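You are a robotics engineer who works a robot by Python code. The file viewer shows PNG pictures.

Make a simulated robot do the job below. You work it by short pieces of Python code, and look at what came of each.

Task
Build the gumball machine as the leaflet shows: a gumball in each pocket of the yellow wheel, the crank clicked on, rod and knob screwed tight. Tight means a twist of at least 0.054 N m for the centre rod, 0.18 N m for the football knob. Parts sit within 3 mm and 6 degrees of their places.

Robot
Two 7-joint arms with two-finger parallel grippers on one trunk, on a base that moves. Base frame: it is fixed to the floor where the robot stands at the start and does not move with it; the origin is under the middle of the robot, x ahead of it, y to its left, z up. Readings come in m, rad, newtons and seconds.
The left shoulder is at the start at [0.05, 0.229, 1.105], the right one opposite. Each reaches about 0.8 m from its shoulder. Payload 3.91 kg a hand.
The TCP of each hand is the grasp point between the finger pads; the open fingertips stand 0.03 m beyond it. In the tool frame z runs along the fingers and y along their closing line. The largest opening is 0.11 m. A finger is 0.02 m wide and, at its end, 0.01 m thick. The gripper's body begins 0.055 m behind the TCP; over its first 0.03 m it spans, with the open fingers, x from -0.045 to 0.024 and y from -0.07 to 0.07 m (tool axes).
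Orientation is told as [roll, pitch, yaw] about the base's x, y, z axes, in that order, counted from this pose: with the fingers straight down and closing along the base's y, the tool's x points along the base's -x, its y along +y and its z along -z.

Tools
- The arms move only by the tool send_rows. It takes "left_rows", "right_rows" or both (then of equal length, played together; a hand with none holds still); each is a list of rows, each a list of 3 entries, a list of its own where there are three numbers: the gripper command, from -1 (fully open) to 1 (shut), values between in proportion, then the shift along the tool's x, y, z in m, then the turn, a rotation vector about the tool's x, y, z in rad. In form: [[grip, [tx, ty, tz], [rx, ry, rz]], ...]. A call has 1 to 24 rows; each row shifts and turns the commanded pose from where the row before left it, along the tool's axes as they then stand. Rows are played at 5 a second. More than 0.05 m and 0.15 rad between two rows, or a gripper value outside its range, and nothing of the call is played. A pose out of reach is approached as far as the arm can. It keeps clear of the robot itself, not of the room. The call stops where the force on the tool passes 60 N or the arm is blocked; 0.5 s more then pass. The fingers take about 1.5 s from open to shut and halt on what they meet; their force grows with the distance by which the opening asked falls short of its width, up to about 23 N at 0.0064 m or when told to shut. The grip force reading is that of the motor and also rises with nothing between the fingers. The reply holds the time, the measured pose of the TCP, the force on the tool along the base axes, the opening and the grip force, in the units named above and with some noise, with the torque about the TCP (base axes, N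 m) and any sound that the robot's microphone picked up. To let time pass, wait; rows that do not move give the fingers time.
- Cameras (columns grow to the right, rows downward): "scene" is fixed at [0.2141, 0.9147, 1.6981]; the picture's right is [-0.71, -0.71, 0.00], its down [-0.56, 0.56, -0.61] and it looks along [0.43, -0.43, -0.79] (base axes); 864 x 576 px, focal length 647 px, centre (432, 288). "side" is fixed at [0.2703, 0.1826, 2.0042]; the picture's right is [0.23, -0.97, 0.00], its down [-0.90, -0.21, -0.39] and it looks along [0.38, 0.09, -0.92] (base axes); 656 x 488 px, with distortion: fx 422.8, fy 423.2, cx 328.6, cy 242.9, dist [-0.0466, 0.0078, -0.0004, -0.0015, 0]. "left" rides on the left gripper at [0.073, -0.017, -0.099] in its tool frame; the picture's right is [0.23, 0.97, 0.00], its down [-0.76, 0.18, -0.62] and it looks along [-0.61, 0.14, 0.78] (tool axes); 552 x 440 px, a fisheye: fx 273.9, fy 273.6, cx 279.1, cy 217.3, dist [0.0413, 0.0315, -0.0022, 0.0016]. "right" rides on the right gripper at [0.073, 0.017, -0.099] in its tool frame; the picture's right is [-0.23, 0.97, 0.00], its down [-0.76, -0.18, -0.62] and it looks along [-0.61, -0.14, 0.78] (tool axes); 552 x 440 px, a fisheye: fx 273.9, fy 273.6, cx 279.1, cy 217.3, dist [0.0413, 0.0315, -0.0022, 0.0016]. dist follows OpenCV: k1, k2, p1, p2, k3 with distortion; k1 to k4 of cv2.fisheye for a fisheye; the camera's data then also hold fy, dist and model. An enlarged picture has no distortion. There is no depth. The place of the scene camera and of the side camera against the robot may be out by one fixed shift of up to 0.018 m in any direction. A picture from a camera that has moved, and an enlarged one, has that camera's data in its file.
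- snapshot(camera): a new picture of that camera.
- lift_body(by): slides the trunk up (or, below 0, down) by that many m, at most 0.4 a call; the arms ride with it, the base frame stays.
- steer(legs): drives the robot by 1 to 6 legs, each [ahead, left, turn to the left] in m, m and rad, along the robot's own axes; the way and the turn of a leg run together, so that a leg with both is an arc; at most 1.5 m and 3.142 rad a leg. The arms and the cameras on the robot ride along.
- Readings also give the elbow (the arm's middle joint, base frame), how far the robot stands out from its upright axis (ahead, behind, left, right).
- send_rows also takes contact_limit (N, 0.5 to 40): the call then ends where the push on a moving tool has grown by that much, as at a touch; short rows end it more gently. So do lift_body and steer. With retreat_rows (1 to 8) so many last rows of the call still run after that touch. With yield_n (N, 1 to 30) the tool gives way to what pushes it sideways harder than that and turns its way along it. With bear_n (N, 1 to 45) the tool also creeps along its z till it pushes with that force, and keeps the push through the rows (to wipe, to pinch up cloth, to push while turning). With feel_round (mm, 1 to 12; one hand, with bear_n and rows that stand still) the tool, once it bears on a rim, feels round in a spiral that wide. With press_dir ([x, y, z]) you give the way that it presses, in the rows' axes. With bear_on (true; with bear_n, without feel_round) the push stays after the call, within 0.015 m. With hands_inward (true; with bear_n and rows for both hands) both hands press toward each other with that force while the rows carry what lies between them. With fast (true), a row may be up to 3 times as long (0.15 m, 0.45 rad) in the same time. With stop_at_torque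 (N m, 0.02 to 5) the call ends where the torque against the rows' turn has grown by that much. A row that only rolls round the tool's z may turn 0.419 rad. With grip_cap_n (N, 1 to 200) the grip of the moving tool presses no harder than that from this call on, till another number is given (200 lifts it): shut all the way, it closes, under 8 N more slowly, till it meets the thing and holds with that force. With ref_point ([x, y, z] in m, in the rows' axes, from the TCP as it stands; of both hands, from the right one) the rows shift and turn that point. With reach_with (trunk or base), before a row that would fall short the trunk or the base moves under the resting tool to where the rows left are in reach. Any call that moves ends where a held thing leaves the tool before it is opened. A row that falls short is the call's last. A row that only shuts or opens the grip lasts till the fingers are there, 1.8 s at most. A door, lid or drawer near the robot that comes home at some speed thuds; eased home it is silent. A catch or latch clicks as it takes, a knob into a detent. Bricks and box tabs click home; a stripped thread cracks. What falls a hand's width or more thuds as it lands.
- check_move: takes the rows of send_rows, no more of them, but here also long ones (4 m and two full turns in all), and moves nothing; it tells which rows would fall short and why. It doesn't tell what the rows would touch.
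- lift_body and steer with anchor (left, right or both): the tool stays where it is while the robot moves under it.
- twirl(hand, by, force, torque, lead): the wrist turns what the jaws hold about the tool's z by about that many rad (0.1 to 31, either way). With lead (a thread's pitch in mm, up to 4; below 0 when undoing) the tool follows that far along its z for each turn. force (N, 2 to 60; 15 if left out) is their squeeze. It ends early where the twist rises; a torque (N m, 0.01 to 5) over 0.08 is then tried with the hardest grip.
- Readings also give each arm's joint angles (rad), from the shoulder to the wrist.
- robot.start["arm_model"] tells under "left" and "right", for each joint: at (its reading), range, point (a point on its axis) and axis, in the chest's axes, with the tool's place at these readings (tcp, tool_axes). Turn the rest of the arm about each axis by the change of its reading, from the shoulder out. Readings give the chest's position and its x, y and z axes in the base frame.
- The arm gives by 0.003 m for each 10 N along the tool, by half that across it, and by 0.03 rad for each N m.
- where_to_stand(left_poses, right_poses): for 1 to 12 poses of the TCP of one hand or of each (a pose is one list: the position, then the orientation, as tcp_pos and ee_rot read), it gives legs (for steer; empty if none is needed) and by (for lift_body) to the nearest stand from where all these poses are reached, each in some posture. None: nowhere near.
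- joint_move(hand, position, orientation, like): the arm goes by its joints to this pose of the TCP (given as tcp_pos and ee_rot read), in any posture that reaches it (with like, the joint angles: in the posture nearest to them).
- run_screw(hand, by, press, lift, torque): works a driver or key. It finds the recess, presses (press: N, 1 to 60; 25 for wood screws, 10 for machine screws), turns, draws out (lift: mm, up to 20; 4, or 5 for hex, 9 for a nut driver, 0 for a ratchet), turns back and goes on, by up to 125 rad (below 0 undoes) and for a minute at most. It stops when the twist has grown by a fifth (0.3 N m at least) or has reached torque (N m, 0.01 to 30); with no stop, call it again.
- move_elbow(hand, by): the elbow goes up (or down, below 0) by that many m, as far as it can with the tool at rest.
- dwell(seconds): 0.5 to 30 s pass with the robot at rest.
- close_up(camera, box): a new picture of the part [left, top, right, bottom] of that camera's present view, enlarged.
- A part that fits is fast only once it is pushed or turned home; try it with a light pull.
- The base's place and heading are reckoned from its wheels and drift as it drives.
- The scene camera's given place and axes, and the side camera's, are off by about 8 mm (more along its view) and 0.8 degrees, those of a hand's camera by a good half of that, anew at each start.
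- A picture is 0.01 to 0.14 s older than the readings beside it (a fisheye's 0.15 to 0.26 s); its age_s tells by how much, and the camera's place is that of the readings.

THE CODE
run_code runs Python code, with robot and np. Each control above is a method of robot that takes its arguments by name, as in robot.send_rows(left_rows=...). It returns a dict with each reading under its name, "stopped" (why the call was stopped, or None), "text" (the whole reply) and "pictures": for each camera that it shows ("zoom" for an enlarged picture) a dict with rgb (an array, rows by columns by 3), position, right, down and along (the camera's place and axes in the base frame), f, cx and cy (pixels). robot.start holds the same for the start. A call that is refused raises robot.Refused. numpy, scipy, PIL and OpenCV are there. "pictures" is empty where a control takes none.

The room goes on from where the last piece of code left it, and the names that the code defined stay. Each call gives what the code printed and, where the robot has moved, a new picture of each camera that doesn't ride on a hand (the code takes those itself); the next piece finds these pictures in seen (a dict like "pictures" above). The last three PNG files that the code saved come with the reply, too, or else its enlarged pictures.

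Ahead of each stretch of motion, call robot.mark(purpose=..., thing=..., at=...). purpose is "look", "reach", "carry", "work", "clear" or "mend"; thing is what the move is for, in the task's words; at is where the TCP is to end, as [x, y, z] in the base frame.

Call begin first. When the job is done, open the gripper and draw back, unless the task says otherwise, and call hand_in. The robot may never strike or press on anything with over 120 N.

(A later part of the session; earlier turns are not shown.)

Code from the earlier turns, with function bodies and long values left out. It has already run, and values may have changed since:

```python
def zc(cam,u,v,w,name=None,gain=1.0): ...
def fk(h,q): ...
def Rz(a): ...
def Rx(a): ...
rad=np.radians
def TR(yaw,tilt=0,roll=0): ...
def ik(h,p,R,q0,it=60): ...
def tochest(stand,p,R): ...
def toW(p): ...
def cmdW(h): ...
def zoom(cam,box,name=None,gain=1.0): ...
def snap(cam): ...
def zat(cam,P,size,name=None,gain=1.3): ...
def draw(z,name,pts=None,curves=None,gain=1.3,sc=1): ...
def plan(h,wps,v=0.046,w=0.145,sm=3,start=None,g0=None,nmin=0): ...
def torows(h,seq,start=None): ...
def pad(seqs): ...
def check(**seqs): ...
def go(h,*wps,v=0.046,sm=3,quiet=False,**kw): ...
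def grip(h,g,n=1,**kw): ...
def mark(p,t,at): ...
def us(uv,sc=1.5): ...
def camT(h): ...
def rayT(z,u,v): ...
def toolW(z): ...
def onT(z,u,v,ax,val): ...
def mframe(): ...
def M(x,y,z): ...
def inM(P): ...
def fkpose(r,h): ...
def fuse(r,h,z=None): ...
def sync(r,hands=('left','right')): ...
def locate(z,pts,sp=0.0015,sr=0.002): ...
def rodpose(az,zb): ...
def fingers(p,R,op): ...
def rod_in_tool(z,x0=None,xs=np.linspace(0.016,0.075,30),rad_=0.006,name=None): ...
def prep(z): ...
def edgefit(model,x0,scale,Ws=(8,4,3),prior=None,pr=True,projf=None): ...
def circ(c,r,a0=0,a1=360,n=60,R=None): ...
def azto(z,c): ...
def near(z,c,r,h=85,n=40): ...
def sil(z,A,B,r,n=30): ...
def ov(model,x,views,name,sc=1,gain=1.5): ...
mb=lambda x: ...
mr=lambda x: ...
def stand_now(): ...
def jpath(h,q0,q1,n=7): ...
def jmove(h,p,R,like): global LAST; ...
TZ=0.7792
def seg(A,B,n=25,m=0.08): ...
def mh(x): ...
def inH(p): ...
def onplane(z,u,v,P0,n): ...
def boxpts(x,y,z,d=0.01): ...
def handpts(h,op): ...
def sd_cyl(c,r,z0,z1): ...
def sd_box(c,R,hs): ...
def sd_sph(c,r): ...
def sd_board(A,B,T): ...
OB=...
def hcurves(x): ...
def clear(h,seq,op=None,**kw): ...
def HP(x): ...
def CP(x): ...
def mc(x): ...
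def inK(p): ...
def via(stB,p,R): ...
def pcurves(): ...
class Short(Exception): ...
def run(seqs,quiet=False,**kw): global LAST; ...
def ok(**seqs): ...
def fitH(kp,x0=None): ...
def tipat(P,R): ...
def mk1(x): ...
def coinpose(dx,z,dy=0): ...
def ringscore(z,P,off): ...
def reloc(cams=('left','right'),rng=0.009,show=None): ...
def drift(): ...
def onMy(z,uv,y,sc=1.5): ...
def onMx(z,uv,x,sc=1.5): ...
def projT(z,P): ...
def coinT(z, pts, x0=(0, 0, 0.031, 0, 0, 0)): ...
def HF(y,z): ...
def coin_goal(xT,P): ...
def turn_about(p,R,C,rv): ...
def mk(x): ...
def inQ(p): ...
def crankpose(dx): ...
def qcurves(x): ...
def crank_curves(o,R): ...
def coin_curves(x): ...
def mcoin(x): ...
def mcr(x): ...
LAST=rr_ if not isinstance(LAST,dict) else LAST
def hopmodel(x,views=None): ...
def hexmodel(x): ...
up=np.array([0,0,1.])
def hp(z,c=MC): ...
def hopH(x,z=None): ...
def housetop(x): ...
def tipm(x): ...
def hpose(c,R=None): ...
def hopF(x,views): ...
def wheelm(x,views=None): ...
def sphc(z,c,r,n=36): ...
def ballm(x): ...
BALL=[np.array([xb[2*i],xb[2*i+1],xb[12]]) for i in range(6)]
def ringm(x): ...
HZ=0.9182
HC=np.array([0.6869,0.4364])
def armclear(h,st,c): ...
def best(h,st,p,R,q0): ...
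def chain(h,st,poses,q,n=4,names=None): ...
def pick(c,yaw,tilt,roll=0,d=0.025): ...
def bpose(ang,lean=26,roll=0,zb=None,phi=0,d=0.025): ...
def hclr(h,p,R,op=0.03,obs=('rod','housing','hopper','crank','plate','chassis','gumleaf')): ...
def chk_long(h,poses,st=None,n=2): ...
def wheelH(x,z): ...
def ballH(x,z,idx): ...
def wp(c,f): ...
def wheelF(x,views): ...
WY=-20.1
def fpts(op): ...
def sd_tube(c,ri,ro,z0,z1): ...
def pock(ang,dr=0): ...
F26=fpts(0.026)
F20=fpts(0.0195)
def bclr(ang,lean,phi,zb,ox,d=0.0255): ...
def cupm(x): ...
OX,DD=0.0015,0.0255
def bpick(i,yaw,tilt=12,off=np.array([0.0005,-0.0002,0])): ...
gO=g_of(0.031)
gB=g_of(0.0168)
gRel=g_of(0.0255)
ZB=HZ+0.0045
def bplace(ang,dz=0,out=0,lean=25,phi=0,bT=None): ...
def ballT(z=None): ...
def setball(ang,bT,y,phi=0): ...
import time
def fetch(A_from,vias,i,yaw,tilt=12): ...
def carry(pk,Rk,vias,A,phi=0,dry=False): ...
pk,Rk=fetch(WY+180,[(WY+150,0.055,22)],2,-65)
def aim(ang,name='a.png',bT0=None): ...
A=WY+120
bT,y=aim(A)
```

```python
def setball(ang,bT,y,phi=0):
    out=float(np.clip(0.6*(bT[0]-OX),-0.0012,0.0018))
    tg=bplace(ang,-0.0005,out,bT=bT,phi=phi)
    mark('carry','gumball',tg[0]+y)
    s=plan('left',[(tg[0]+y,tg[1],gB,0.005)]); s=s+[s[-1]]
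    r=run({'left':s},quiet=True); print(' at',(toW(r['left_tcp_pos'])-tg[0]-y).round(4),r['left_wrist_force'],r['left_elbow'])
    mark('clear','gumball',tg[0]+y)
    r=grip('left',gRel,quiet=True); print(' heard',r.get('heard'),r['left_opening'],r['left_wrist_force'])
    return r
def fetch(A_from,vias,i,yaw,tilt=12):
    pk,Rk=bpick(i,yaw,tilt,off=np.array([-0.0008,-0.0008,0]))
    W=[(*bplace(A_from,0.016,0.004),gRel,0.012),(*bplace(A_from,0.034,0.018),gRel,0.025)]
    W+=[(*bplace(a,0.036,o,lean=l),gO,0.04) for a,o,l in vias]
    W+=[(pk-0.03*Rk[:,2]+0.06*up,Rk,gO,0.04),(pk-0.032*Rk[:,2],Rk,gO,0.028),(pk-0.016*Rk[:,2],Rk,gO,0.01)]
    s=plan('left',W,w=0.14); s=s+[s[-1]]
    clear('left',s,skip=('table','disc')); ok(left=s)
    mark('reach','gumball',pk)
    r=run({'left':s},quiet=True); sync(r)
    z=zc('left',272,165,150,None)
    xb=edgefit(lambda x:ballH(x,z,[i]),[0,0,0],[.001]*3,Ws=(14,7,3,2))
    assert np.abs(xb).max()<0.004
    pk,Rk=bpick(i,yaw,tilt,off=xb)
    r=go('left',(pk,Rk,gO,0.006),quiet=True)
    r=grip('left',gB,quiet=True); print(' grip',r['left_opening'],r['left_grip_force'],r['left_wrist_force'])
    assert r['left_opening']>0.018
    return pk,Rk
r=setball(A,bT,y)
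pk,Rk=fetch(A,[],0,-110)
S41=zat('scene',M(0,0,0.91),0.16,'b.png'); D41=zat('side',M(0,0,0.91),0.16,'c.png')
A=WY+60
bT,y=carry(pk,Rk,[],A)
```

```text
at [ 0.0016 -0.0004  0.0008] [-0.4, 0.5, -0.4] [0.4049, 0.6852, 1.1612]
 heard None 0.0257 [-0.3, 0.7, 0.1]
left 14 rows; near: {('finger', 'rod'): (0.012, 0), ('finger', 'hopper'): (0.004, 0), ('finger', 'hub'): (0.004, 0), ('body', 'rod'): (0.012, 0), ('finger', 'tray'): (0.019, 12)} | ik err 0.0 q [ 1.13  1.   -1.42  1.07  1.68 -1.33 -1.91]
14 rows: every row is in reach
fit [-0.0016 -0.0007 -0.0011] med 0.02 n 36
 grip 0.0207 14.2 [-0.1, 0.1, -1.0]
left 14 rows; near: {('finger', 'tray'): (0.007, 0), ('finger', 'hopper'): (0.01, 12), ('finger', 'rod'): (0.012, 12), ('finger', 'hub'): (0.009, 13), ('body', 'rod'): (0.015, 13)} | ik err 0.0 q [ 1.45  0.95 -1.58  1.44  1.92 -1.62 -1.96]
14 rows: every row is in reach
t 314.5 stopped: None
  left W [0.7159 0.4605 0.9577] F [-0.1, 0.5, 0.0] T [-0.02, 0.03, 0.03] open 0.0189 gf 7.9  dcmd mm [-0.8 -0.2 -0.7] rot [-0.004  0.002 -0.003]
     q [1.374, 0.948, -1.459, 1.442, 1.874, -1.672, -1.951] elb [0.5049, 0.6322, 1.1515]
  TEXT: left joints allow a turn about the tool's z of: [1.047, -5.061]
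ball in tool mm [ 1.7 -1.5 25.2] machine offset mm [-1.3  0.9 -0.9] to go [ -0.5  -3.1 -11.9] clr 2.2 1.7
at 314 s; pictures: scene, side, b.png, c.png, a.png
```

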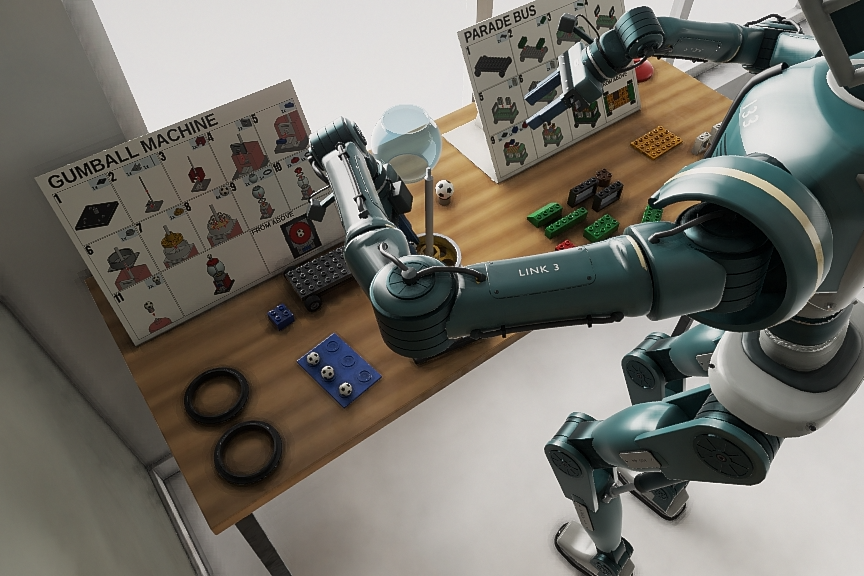

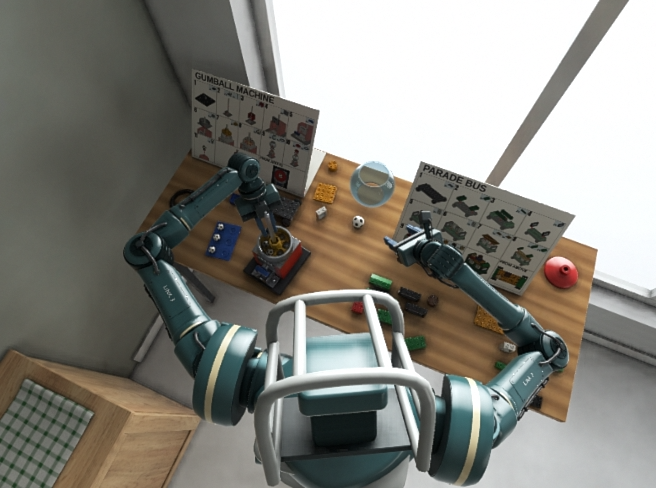

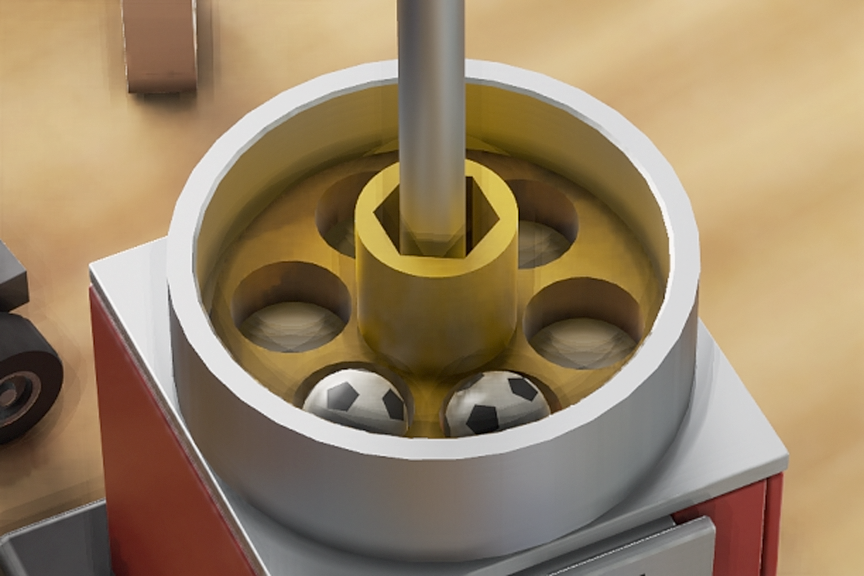

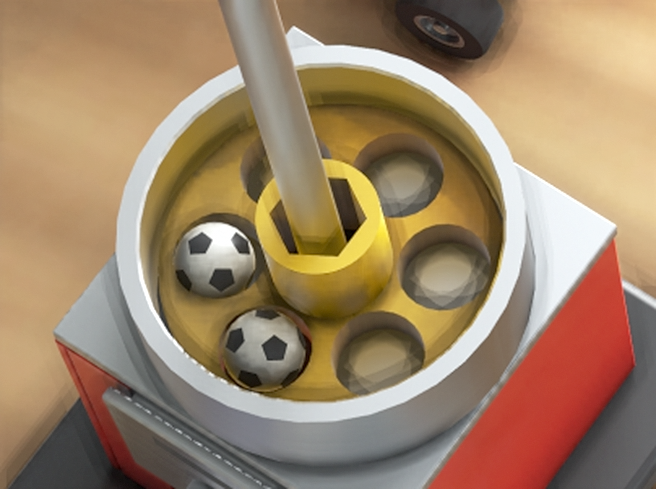

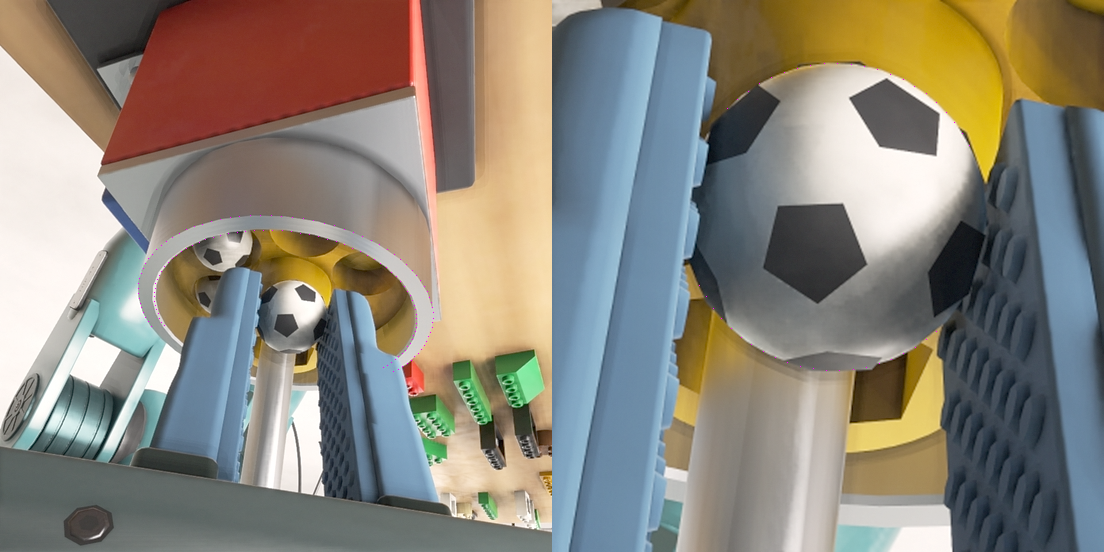

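```python
bT[1]=0.0
r=setball(A,bT,y)
SBa=zat('scene',[0.71,0.627,0.79],0.17,None); DBa=zat('side',[0.71,0.627,0.79],0.17,None)
for i in (1,3,5):
    x=edgefit(lambda x:[(z,sphc(z,BALL[i]+[x[0],x[1],0],0.01)) for z in (SBa,DBa)],[-0.002,0],[.001]*2,Ws=(22,12,6,3))
    BALL[i]=BALL[i]+[x[0],x[1],0]
ov(lambda x:[(z,sphc(z,BALL[i],0.01)) for z in (SBa,DBa) for i in (1,3,5)],0,[SBa,DBa],'a.png')
def bplace(ang,dz=0,out=0,lean=25,phi=0,bT=None,side=None):
    if side is None: side=SIDE(ang)
    R=TR(ang+180+phi,lean,0)@Rx(rad(side)); bT=np.array([OX,0,DD]) if bT is None else bT
    return pock(ang,out)+[0,0,ZB+dz+abs(side)*0.00012]-R@bT,R
SIDE=lambda a:0
st=stand_now(); qL=np.array(LAST['left_joint angles'])
def axisdist(q):
    q2,e,m,c=q
    d,el=armclear('left',st,c); return d+0.061
for ang,path in [(WY,[WY+40,WY+20,WY]),(WY+300,[WY+100,WY+140,WY+180,WY+220,WY+260,WY+280,WY+300])]:
  for side in (0,-8,8,-14,14):
    q=qL.copy()
    for a in path:
        o=ik('left',*tochest(st,*bplace(a,side=side)),q,it=25); q=o[0]
    p,R=bplace(ang,side=side); P=p+np.vstack([F26,F20])@R.T
    print(round(ang),side,q.round(2),round(o[1],3),'axis-rod',round(axisdist(o),3),'clr',round(OB['hopper'](P).min()*1000,1),round(OB['hub'](P).min()*1000,1),hclr('left',p,R,0.026,('rod',)))
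H41=zc('left',272,165,200,'b.png',gain=1.5)
```

```text
at [-0.0004 -0.0003 -0.    ] [-0.2, -0.4, -0.1] [0.5042, 0.6282, 1.1461]
 heard None 0.0261 [-0.6, -0.8, -0.2]
fit [-0.0058  0.0013] med 0.27 n 72
fit [-0.0024  0.0011] med 0.24 n 68
fit [-0.0058  0.0004] med 0.21 n 71
-20 0 [ 1.59  0.67 -1.83  1.4   1.79 -1.74 -2.77] 0.0 axis-rod 0.06 clr 2.1 2.7 {('finger', 'rod'): 0.014, ('body', 'rod'): 0.014}
-20 -8 [ 1.53  0.71 -1.73  1.35  1.84 -1.76 -2.82] 0.0 axis-rod 0.068 clr 2.3 1.7 {('finger', 'rod'): 0.013, ('body', 'rod'): 0.014}
-20 8 [ 1.65  0.62 -1.92  1.46  1.74 -1.73 -2.72] 0.0 axis-rod 0.059 clr 2.3 1.7 {('finger', 'rod'): 0.014, ('body', 'rod'): 0.014}
-20 -14 [ 1.47  0.73 -1.65  1.3   1.88 -1.77 -2.85] 0.0 axis-rod 0.077 clr 3.1 1.0 {('finger', 'rod'): 0.012, ('body', 'rod'): 0.015}
-20 14 [ 1.68  0.58 -1.98  1.49  1.69 -1.73 -2.67] 0.0 axis-rod 0.06 clr 2.5 1.0 {('finger', 'rod'): 0.013, ('body', 'rod'): 0.015}
280 0 [ 1.66  0.66 -1.91  1.8   1.46 -1.7   2.89] 0.0 axis-rod 0.067 clr 1.8 2.7 {('finger', 'rod'): 0.015, ('body', 'rod'): 0.014}
280 -8 [ 1.73  0.6  -2.01  1.68  1.65 -1.66  2.81] 0.0 axis-rod 0.067 clr 2.0 1.7 {('finger', 'rod'): 0.014, ('body', 'rod'): 0.015}
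280 8 [ 1.54  0.71 -1.76  1.92  1.26 -1.78  2.93] 0.0 axis-rod 0.071 clr 2.1 1.7 {('finger', 'rod'): 0.014, ('body', 'rod'): 0.015}
280 -14 [ 1.75  0.56 -2.06  1.58  1.77 -1.67  2.74] 0.0 axis-rod 0.067 clr 2.6 1.0 {('finger', 'rod'): 0.013, ('body', 'rod'): 0.016}
280 14 [ 1.41  0.74 -1.63  2.    1.09 -1.86  2.93] 0.0 axis-rod 0.079 clr 2.2 1.0 {('finger', 'rod'): 0.013, ('body', 'rod'): 0.016}
at 317 s; pictures: scene, side, a.png, b.png
```

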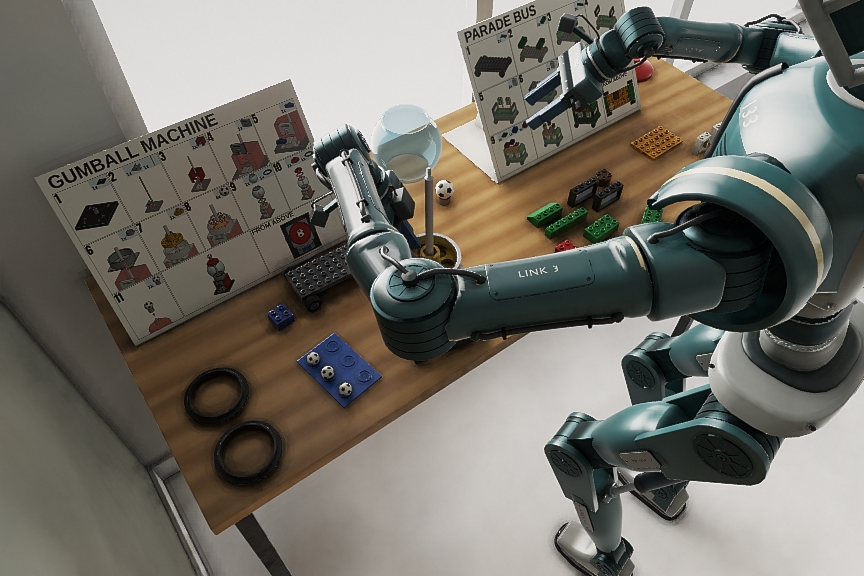

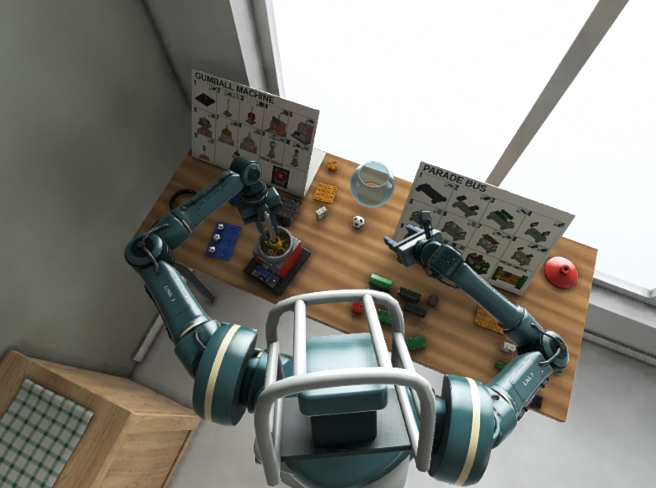

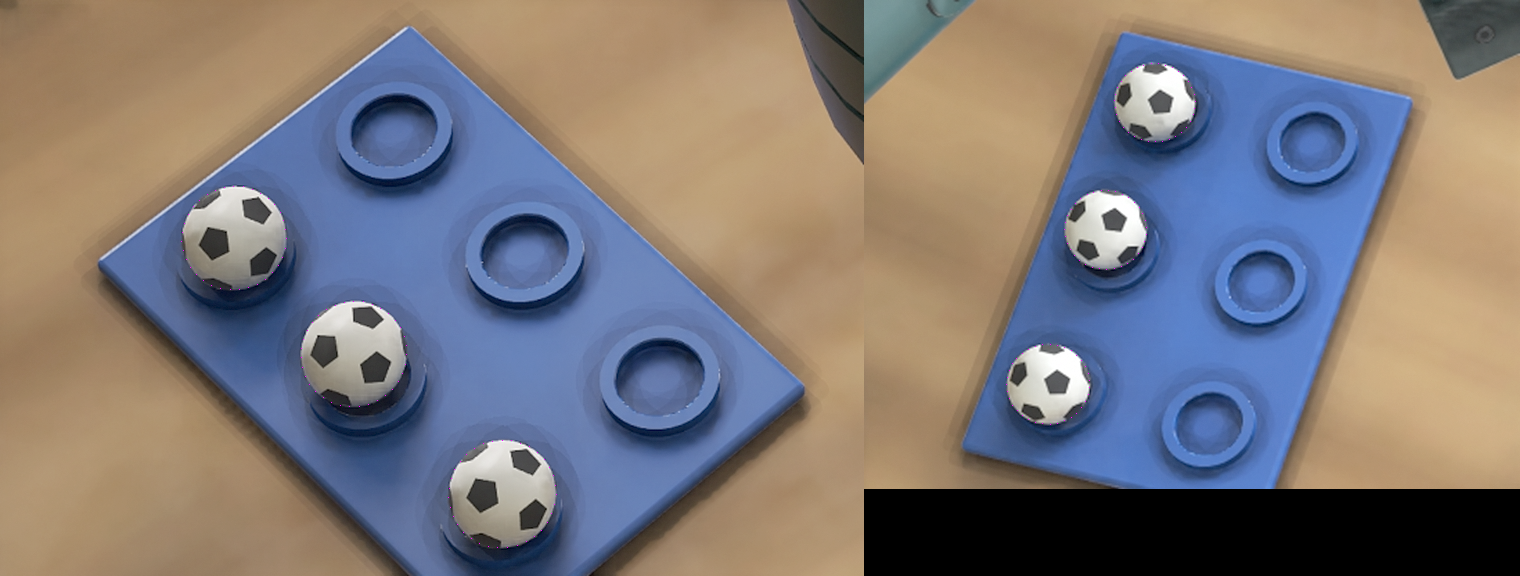

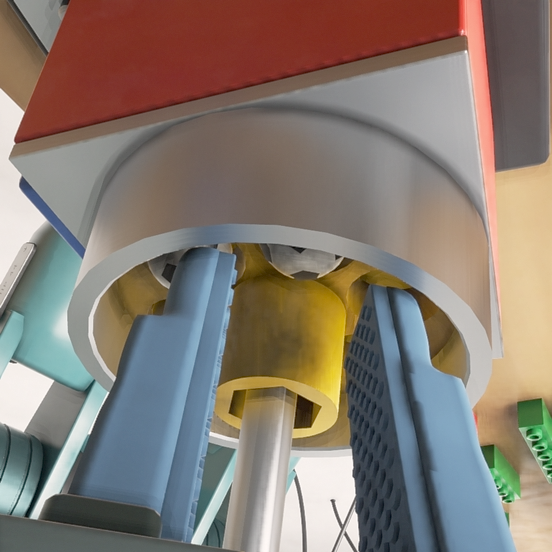

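```python
DD=0.0263
def SIDE(a):
    a=(a-WY+30)%360-30   # 0 = back pocket ... 300 = back right
    return float(np.interp(a,[-30,0,40,60,220,260,300,330],[-8,-8,-3,0,0,3,6,6]))
def fetch(A_from,vias,i,yaw,tilt=7,phi=0):
    pk,Rk=bpick(i,yaw,tilt,off=np.array([-0.0008,-0.0005,0]))
    W=[(*bplace(A_from,0.016,0.004,phi=phi),gRel,0.012),(*bplace(A_from,0.034,0.018,phi=phi),gRel,0.025)]
    W+=[(*bplace(a,0.036,o,lean=l),gO,0.04) for a,o,l in vias]
    W+=[(pk-0.03*Rk[:,2]+0.06*up,Rk,gO,0.04),(pk-0.032*Rk[:,2],Rk,gO,0.028),(pk-0.016*Rk[:,2],Rk,gO,0.01)]
    s=plan('left',W,w=0.14); s=s+[s[-1]]
    clear('left',s,skip=('table','disc')); ok(left=s)
    mark('reach','gumball',pk)
    r=run({'left':s},quiet=True); sync(r)
    z=zc('left',272,165,150,None)
    xb=edgefit(lambda x:ballH(x,z,[i]),[0,0,0],[.001]*3,Ws=(24,14,7,3,2))
    assert np.abs(xb).max()<0.005
    xb[2]=max(xb[2],-0.0004)
    pk,Rk=bpick(i,yaw,tilt,off=xb)
    r=go('left',(pk,Rk,gO,0.006),quiet=True)
    r=grip('left',gB,quiet=True); print(' grip',r['left_opening'],r['left_grip_force'],r['left_wrist_force'])
    assert 0.018<r['left_opening']<0.020
    return pk,Rk
pk,Rk=fetch(A,[],1,-130)
S41=zat('scene',M(0,0,0.91),0.16,'b.png'); D41=zat('side',M(0,0,0.91),0.16,'c.png')
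s=carry(pk,Rk,[(WY+55,0.05,20),(WY+28,0.024,24)],WY,dry=True)
```

```text
left 15 rows; near: {('finger', 'rod'): (0.013, 0), ('finger', 'hopper'): (0.003, 0), ('finger', 'hub'): (0.004, 0), ('body', 'rod'): (0.013, 0), ('finger', 'tray'): (0.021, 13)} | ik err 0.0 q [ 1.19  1.02 -1.52  1.04  1.64 -1.31 -2.28]
15 rows: every row is in reach
fit [-0.0013  0.     -0.0011] med 0.12 n 36
 grip 0.019 6.1 [-0.5, -0.1, -0.2]
left 20 rows; near: {('finger', 'tray'): (0.009, 0), ('finger', 'rod'): (0.013, 19), ('finger', 'hopper'): (0.01, 18), ('finger', 'hub'): (0.009, 19), ('body', 'rod'): (0.016, 18), ('forearm', 'rod'): (0.015, 18)} | ik err 0.0 q [ 1.56  0.7  -1.75  1.34  1.87 -1.77 -2.82]
20 rows: every row is in reach
at 322 s; pictures: scene, side, b.png, c.png
```

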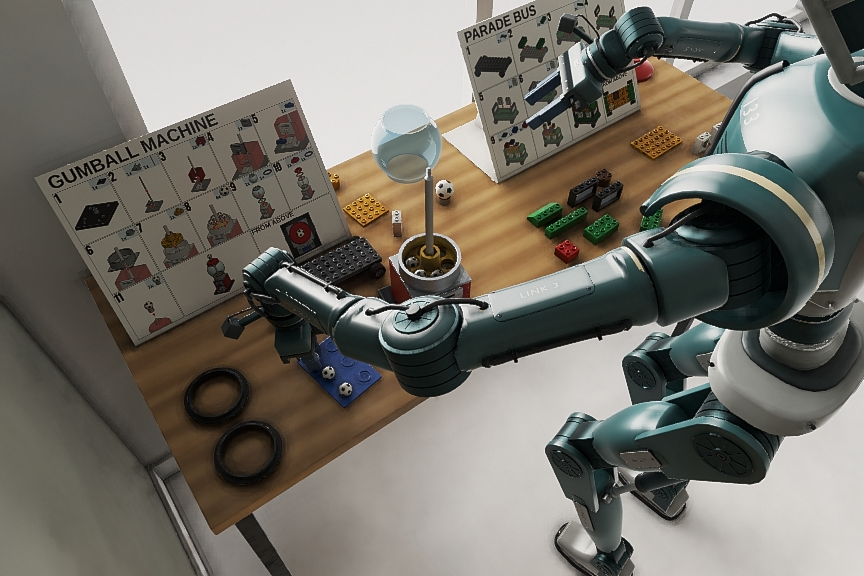

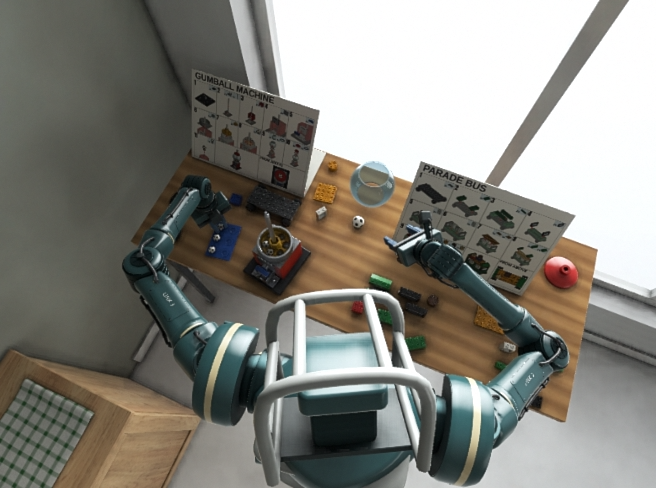

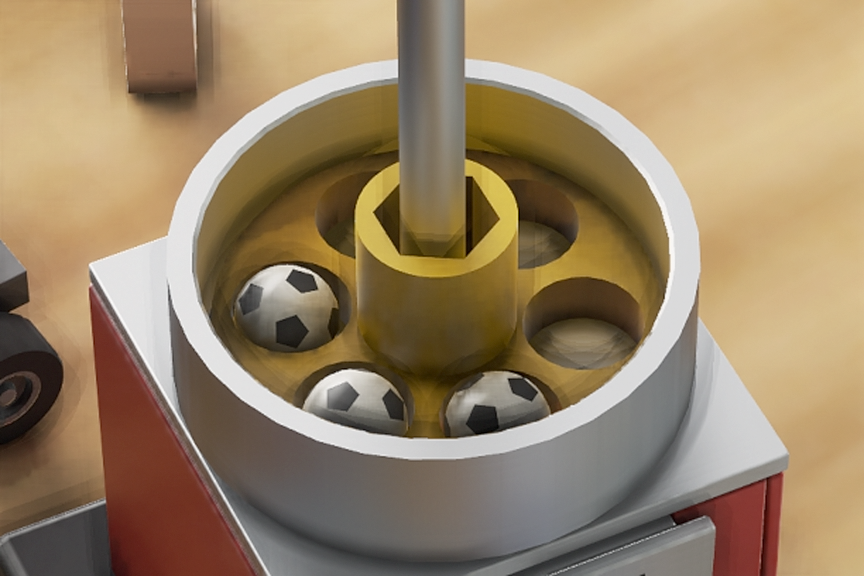

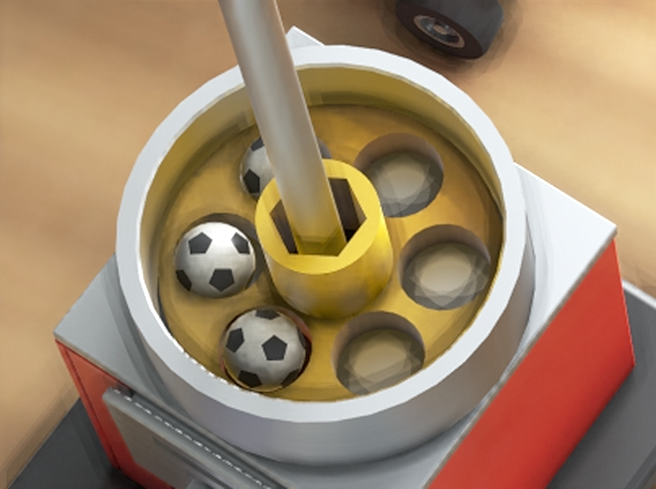

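```python
def realarm(h='left'):
    st=stand_now(); o=fk(h,np.array(LAST[h+'_joint angles']))
    c=[v for v in o if isinstance(v,(np.ndarray,list)) and np.shape(v)==(7,3)][-1]
    return c
q=np.array(LAST['left_joint angles']); print([np.shape(v) for v in fk('left',q)])
def swivel(p,R,elz,st):
    S=np.array([st[0],st[1],st[3]])+Rz(rad(st[2]))@np.array([0.05,0.229,0]); Wp=p-0.19*R[:,2]
    l1,l2=0.3106,0.3012; d=np.linalg.norm(Wp-S); u=(Wp-S)/d; a=(l1*l1-l2*l2+d*d)/(2*d); h=np.sqrt(l1*l1-a*a)
    e1=np.cross(up,u); e1/=np.linalg.norm(e1); e2=np.cross(u,e1)
    t=np.arcsin(np.clip((elz-S[2]-a*u[2])/(h*e2[2]),-1,1)); E=S+a*u+h*(np.cos(t)*e1+np.sin(t)*e2)
    f=E+np.outer(np.linspace(0,1,40),Wp-E); dd=OB['rod'](f); k=dd.argmin()
    return E.round(3),round(float(dd[k]),3),round(k/39,2)
st=stand_now()
for elz in (1.10,1.13,1.15,1.17,1.2): print(elz,swivel(*bplace(WY),elz,st),swivel(*bplace(WY+300),elz,st))
mark('carry','gumball',bplace(WY)[0])
r=run({'left':s[:14]})
print(swivel(*bplace(WY),r['left_elbow'][2],st))
```

```text
[(3,), (3, 3), (7, 3), (7, 3)]
1.1 (array([0.548, 0.577, 1.1  ]), 0.046, np.float64(0.64)) (array([0.544, 0.582, 1.1  ]), 0.054, np.float64(0.64))
1.13 (array([0.552, 0.584, 1.13 ]), 0.052, np.float64(0.64)) (array([0.55 , 0.586, 1.13 ]), 0.055, np.float64(0.64))
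1.15 (array([0.555, 0.585, 1.15 ]), 0.057, np.float64(0.64)) (array([0.554, 0.586, 1.15 ]), 0.058, np.float64(0.64))
1.17 (array([0.557, 0.585, 1.17 ]), 0.061, np.float64(0.67)) (array([0.558, 0.585, 1.17 ]), 0.061, np.float64(0.67))
1.2 (array([0.562, 0.579, 1.2  ]), 0.067, np.float64(0.67)) (array([0.562, 0.579, 1.2  ]), 0.067, np.float64(0.67))
t 325.2 stopped: None
  left W [0.7418 0.4374 0.9816] F [-0.3, -0.4, -0.2] T [0.0, -0.03, -0.02] open 0.019 gf 7.0  dcmd mm [-0.9  0.5  0.8] rot [-0.002 -0.001 -0.007]
     q [1.421, 0.726, -1.435, 1.269, 1.758, -1.895, -2.587] elb [0.5491, 0.5789, 1.1557]
  TEXT: left joints allow a turn about the tool's z of: [0.349, -5.585]
(array([0.555, 0.586, 1.156]), 0.058, np.float64(0.67))
at 325 s; pictures: scene, side
```

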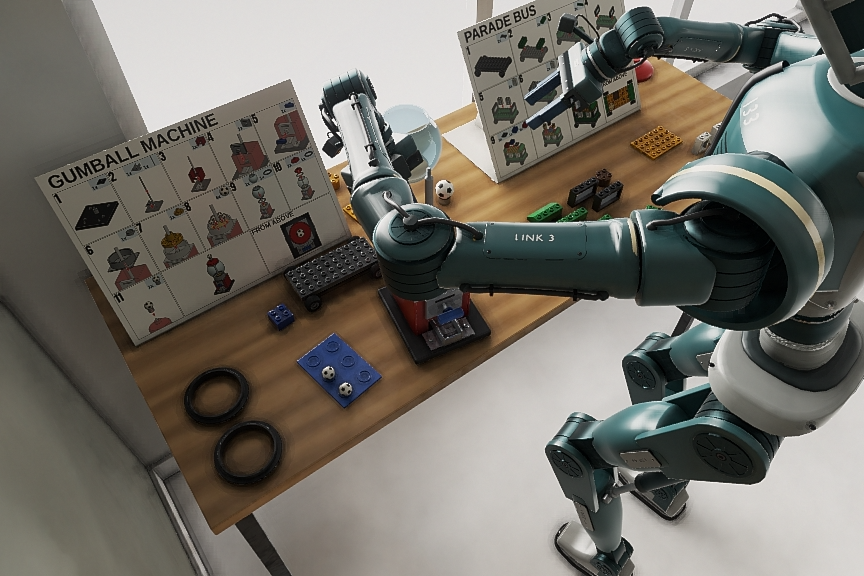

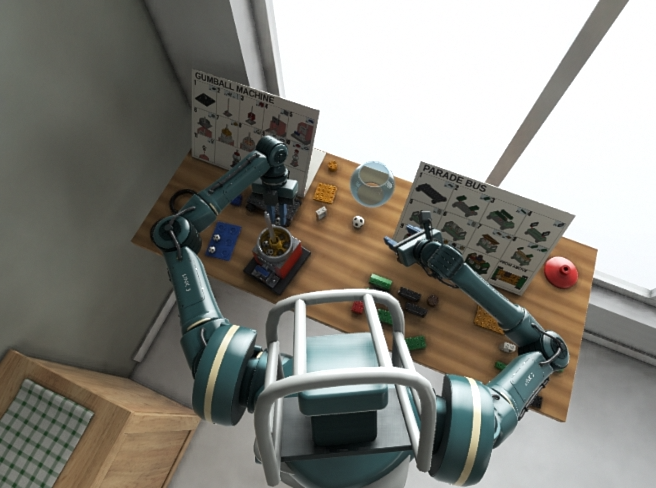

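```python
r=run({'left':s[14:]}); sync(r)
A=WY
bT,y=aim(A)
zz=zat('side',[0.70,0.45,1.11],0.3,'b.png'); z2=zat('right',[0.70,0.45,1.08],0.25,'c.png')
```

```text
t 326.6 stopped: None
  left W [0.7236 0.4256 0.9609] F [-0.6, 0.4, -0.4] T [0.0, -0.02, -0.03] open 0.019 gf 6.3  dcmd mm [-1.2 -0.1  1. ] rot [-0.003  0.004 -0.005]
     q [1.41, 0.712, -1.487, 1.353, 1.728, -1.895, -2.789] elb [0.5516, 0.5793, 1.1492]
  TEXT: left joints allow a turn about the tool's z of: [0.175, -5.76]
ball in tool mm [ 2.1  0.2 28.7] machine offset mm [-2.8  0.5 -1.7] to go [ -2.2   1.3 -12.2] clr 3.4 3.1
at 327 s; pictures: scene, side, a.png, b.png, c.png
```

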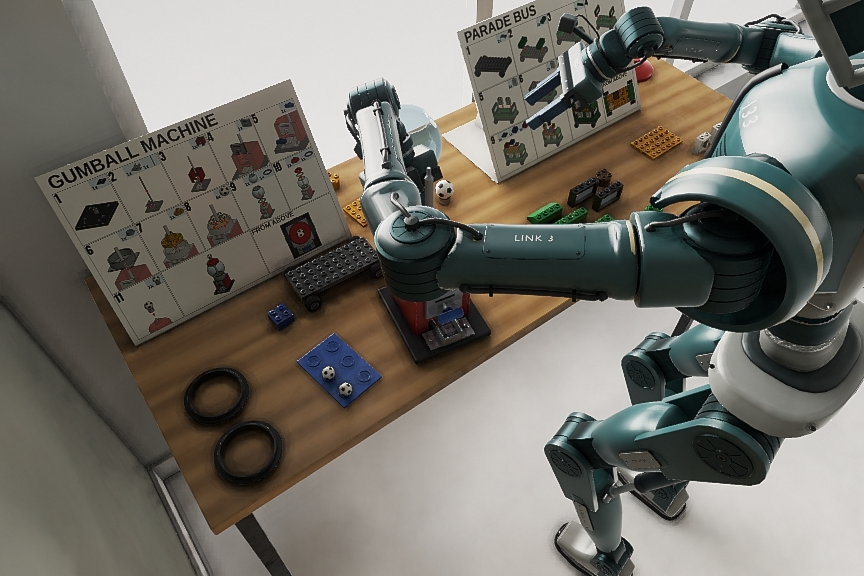

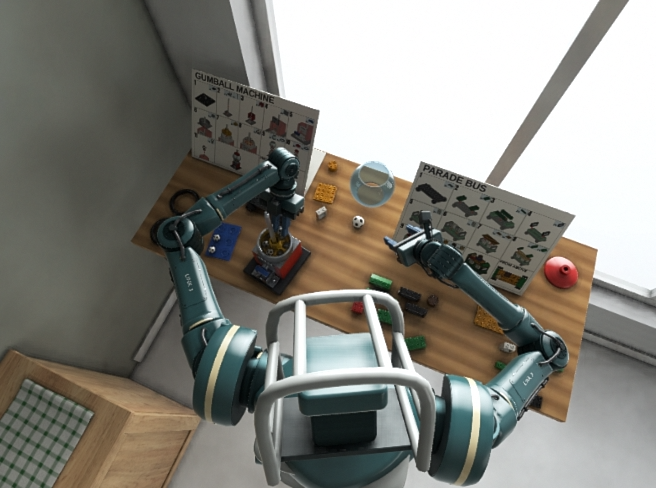

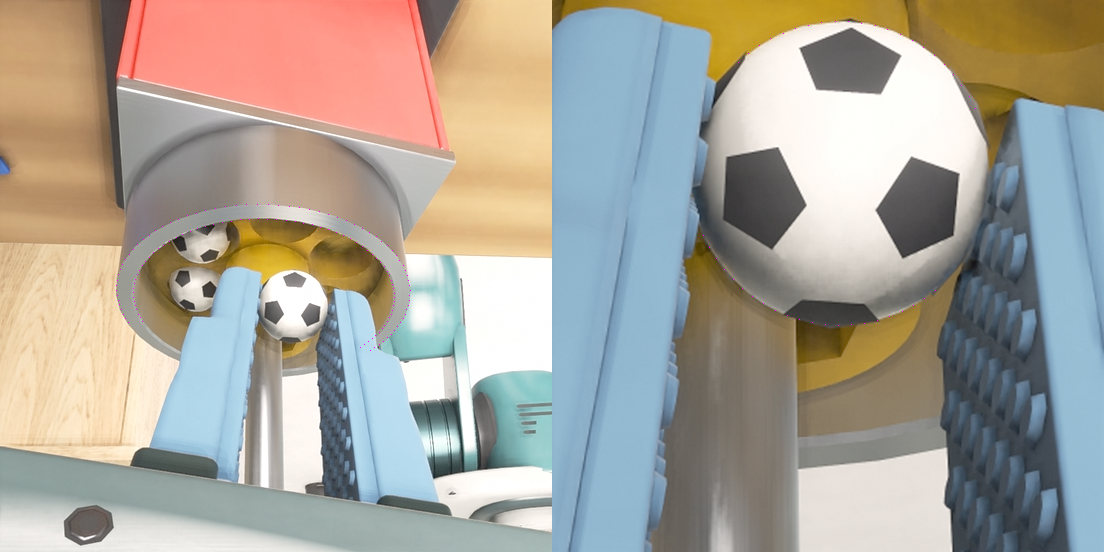

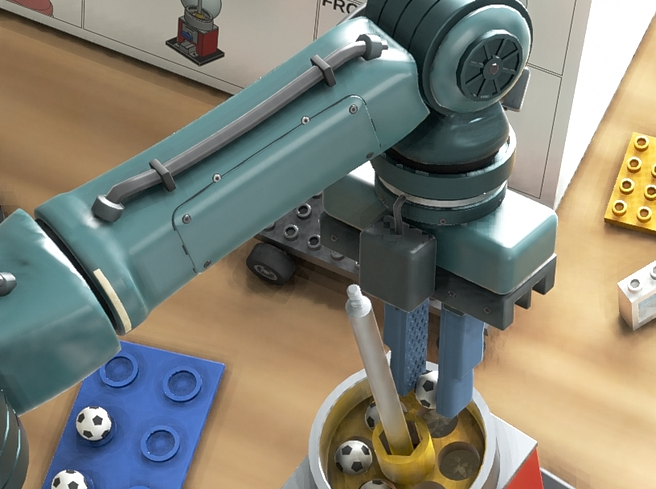

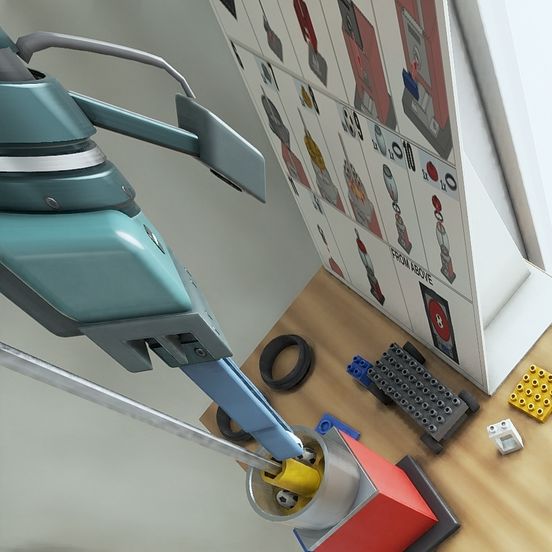

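```python
r=setball(A,bT,y)
DD=0.026
pk,Rk=fetch(A,[(WY+28,0.024,24),(WY+60,0.05,20)],3,-75)
S41=zat('scene',M(0,0,0.91),0.16,'b.png'); D41=zat('side',M(0,0,0.91),0.16,'c.png')
A=WY+240
bT,y=carry(pk,Rk,[(WY+150,0.06,18),(WY+185,0.03,22),(WY+215,0.02,24)],A)
```

```text
at [ 0.0017 -0.      0.0001] [0.1, 0.0, -0.5] [0.5526, 0.5777, 1.1445]
 heard None 0.026 [-0.2, -0.1, 0.0]
left 25 rows; near: {('finger', 'rod'): (0.012, 0), ('finger', 'hopper'): (0.005, 0), ('finger', 'hub'): (0.003, 0), ('body', 'rod'): (0.014, 0), ('forearm', 'rod'): (0.005, 0), ('finger', 'tray'): (0.021, 24)} | ik err 0.0 q [ 1.16  1.23 -1.55  1.34  1.65 -1.14 -1.24]
25 rows: every row is in reach
fit [-0.0026 -0.0026 -0.0019] med 0.25 n 36
 grip 0.019 7.0 [0.3, 0.4, -0.4]
left 25 rows; near: {('finger', 'tray'): (0.009, 0), ('finger', 'rod'): (0.014, 24), ('finger', 'hopper'): (0.01, 24), ('finger', 'hub'): (0.009, 24), ('body', 'rod'): (0.016, 23)} | ik err 0.0 q [ 1.45  0.99 -1.66  2.29  0.99 -1.64  2.01]
25 rows: every row is in reach
t 342.4 stopped: None
  left W [0.6539 0.4135 0.9597] F [0.5, 0.1, -0.1] T [-0.02, -0.01, 0.01] open 0.019 gf 6.7  dcmd mm [-2.3  2.4  0.7] rot [-0.     0.    -0.008]
     q [1.295, 1.005, -1.482, 2.297, 0.951, -1.703, 1.943] elb [0.4876, 0.6423, 1.14]
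  TEXT: left joints allow a turn about the tool's z of: [5.236, -1.222]
ball in tool mm [ 0.7 -0.4 26.5] machine offset mm [ 0.8  0.4 -1.7] to go [  3.4  -1.  -13.5] clr 1.8 3.2
at 342 s; pictures: scene, side, b.png, c.png, a.png
```

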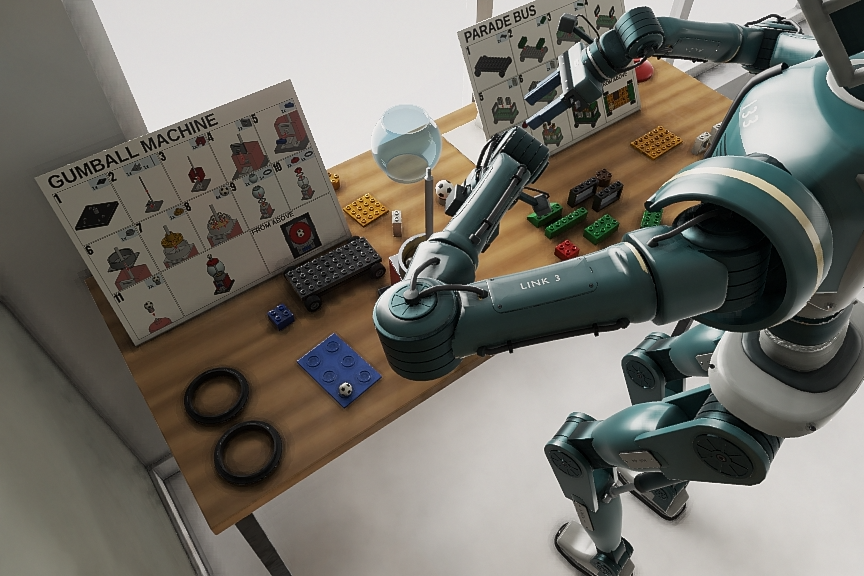

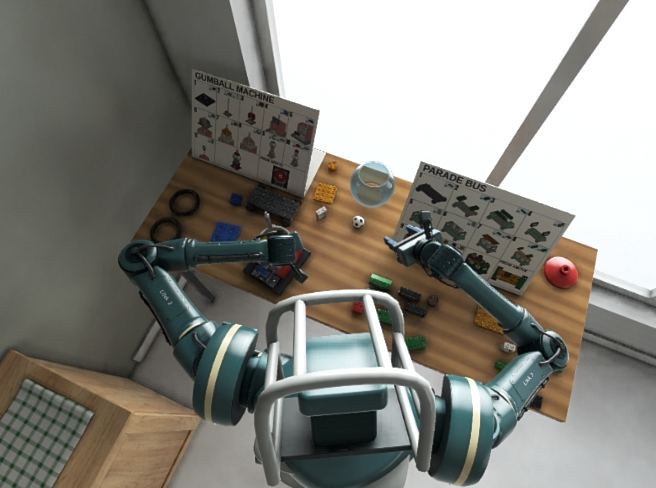

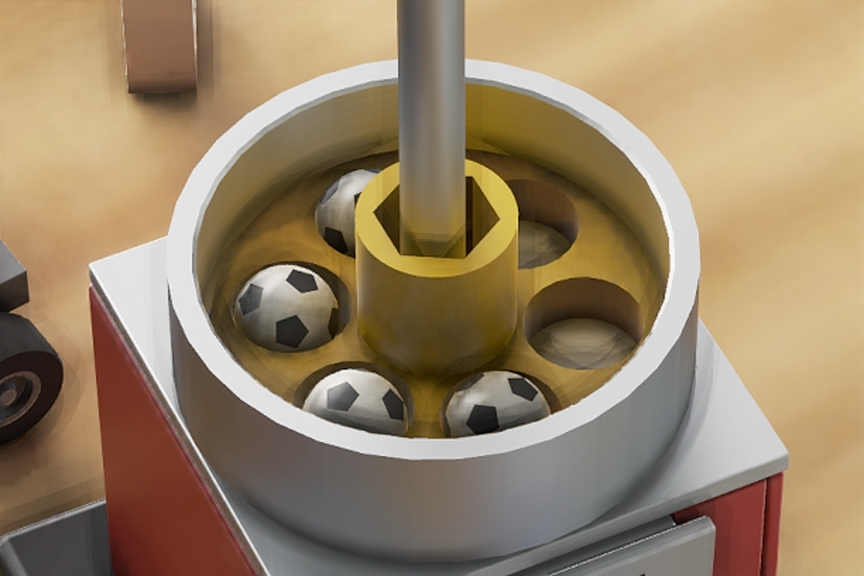

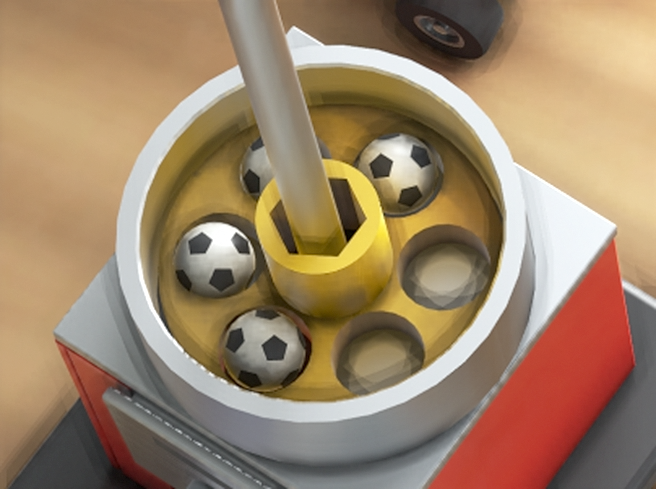

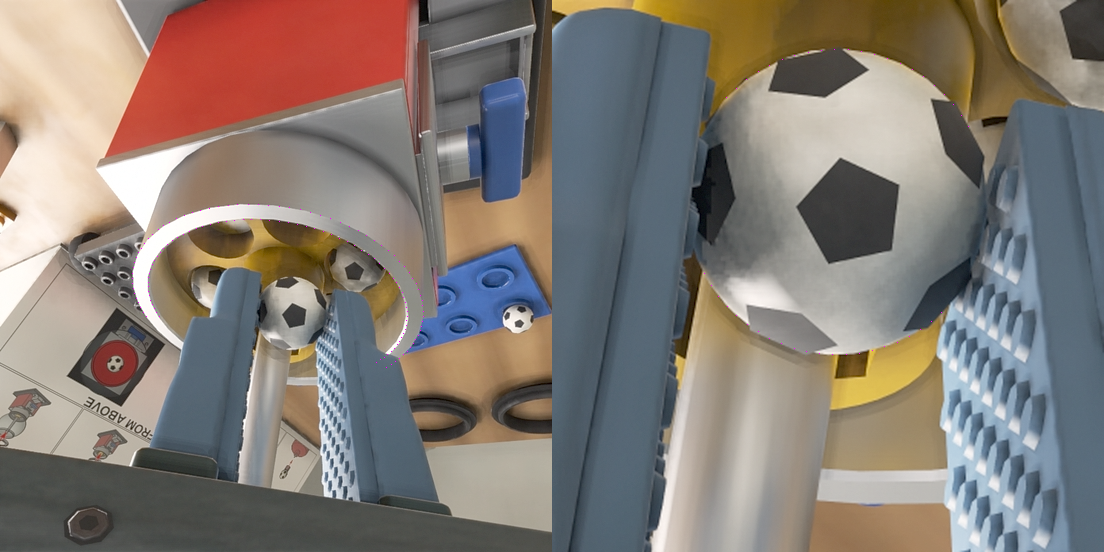

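```python
bT[1]=0
r=setball(A,bT,y)
pk,Rk=fetch(A,[(WY+215,0.022,24),(WY+185,0.035,22),(WY+155,0.065,16)],5,-15)
S41=zat('scene',M(0,0,0.91),0.16,'b.png'); D41=zat('side',M(0,0,0.91),0.16,'c.png')
V6=[(WY+165,0.06,18),(WY+200,0.03,22),(WY+240,0.02,24),(WY+272,0.018,24)]
s=carry(pk,Rk,V6,WY+300,phi=-3,dry=True)
chk_long('left',[(pk+0.11*up,Rk)]+[bplace(a,0.036,o,lean=l) for a,o,l in V6]+[bplace(WY+300,0.012,phi=-3),bplace(WY+300,-0.004,phi=-1)],n=3)
```

```text
at [-0.0013 -0.0022  0.0013] [-0.7, 0.3, -0.6] [0.4846, 0.639, 1.1354]
 heard None 0.026 [0.4, 0.2, -1.1]
left 24 rows; near: {('finger', 'rod'): (0.014, 0), ('finger', 'hopper'): (0.002, 0), ('finger', 'hub'): (0.005, 0), ('body', 'rod'): (0.015, 0), ('finger', 'tray'): (0.021, 23)} | ik err 0.0 q [ 1.08  1.41 -1.54  1.64  1.46 -1.   -0.02]
24 rows: every row is in reach
fit [ 0.      0.0003 -0.0008] med 0.12 n 35
 grip 0.019 5.1 [-0.3, 0.4, -0.3]
left 31 rows; near: {('finger', 'tray'): (0.009, 0), ('finger', 'rod'): (0.013, 29), ('finger', 'hopper'): (0.01, 30), ('finger', 'hub'): (0.008, 29), ('body', 'rod'): (0.017, 30), ('forearm', 'rod'): (0.022, 29)} | ik err 0.0 q [ 1.65  0.69 -1.86  1.91  1.34 -1.72  2.89]
31 rows: every row is in reach
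every row is in reach
at 352 s; pictures: scene, side, b.png, c.png
```

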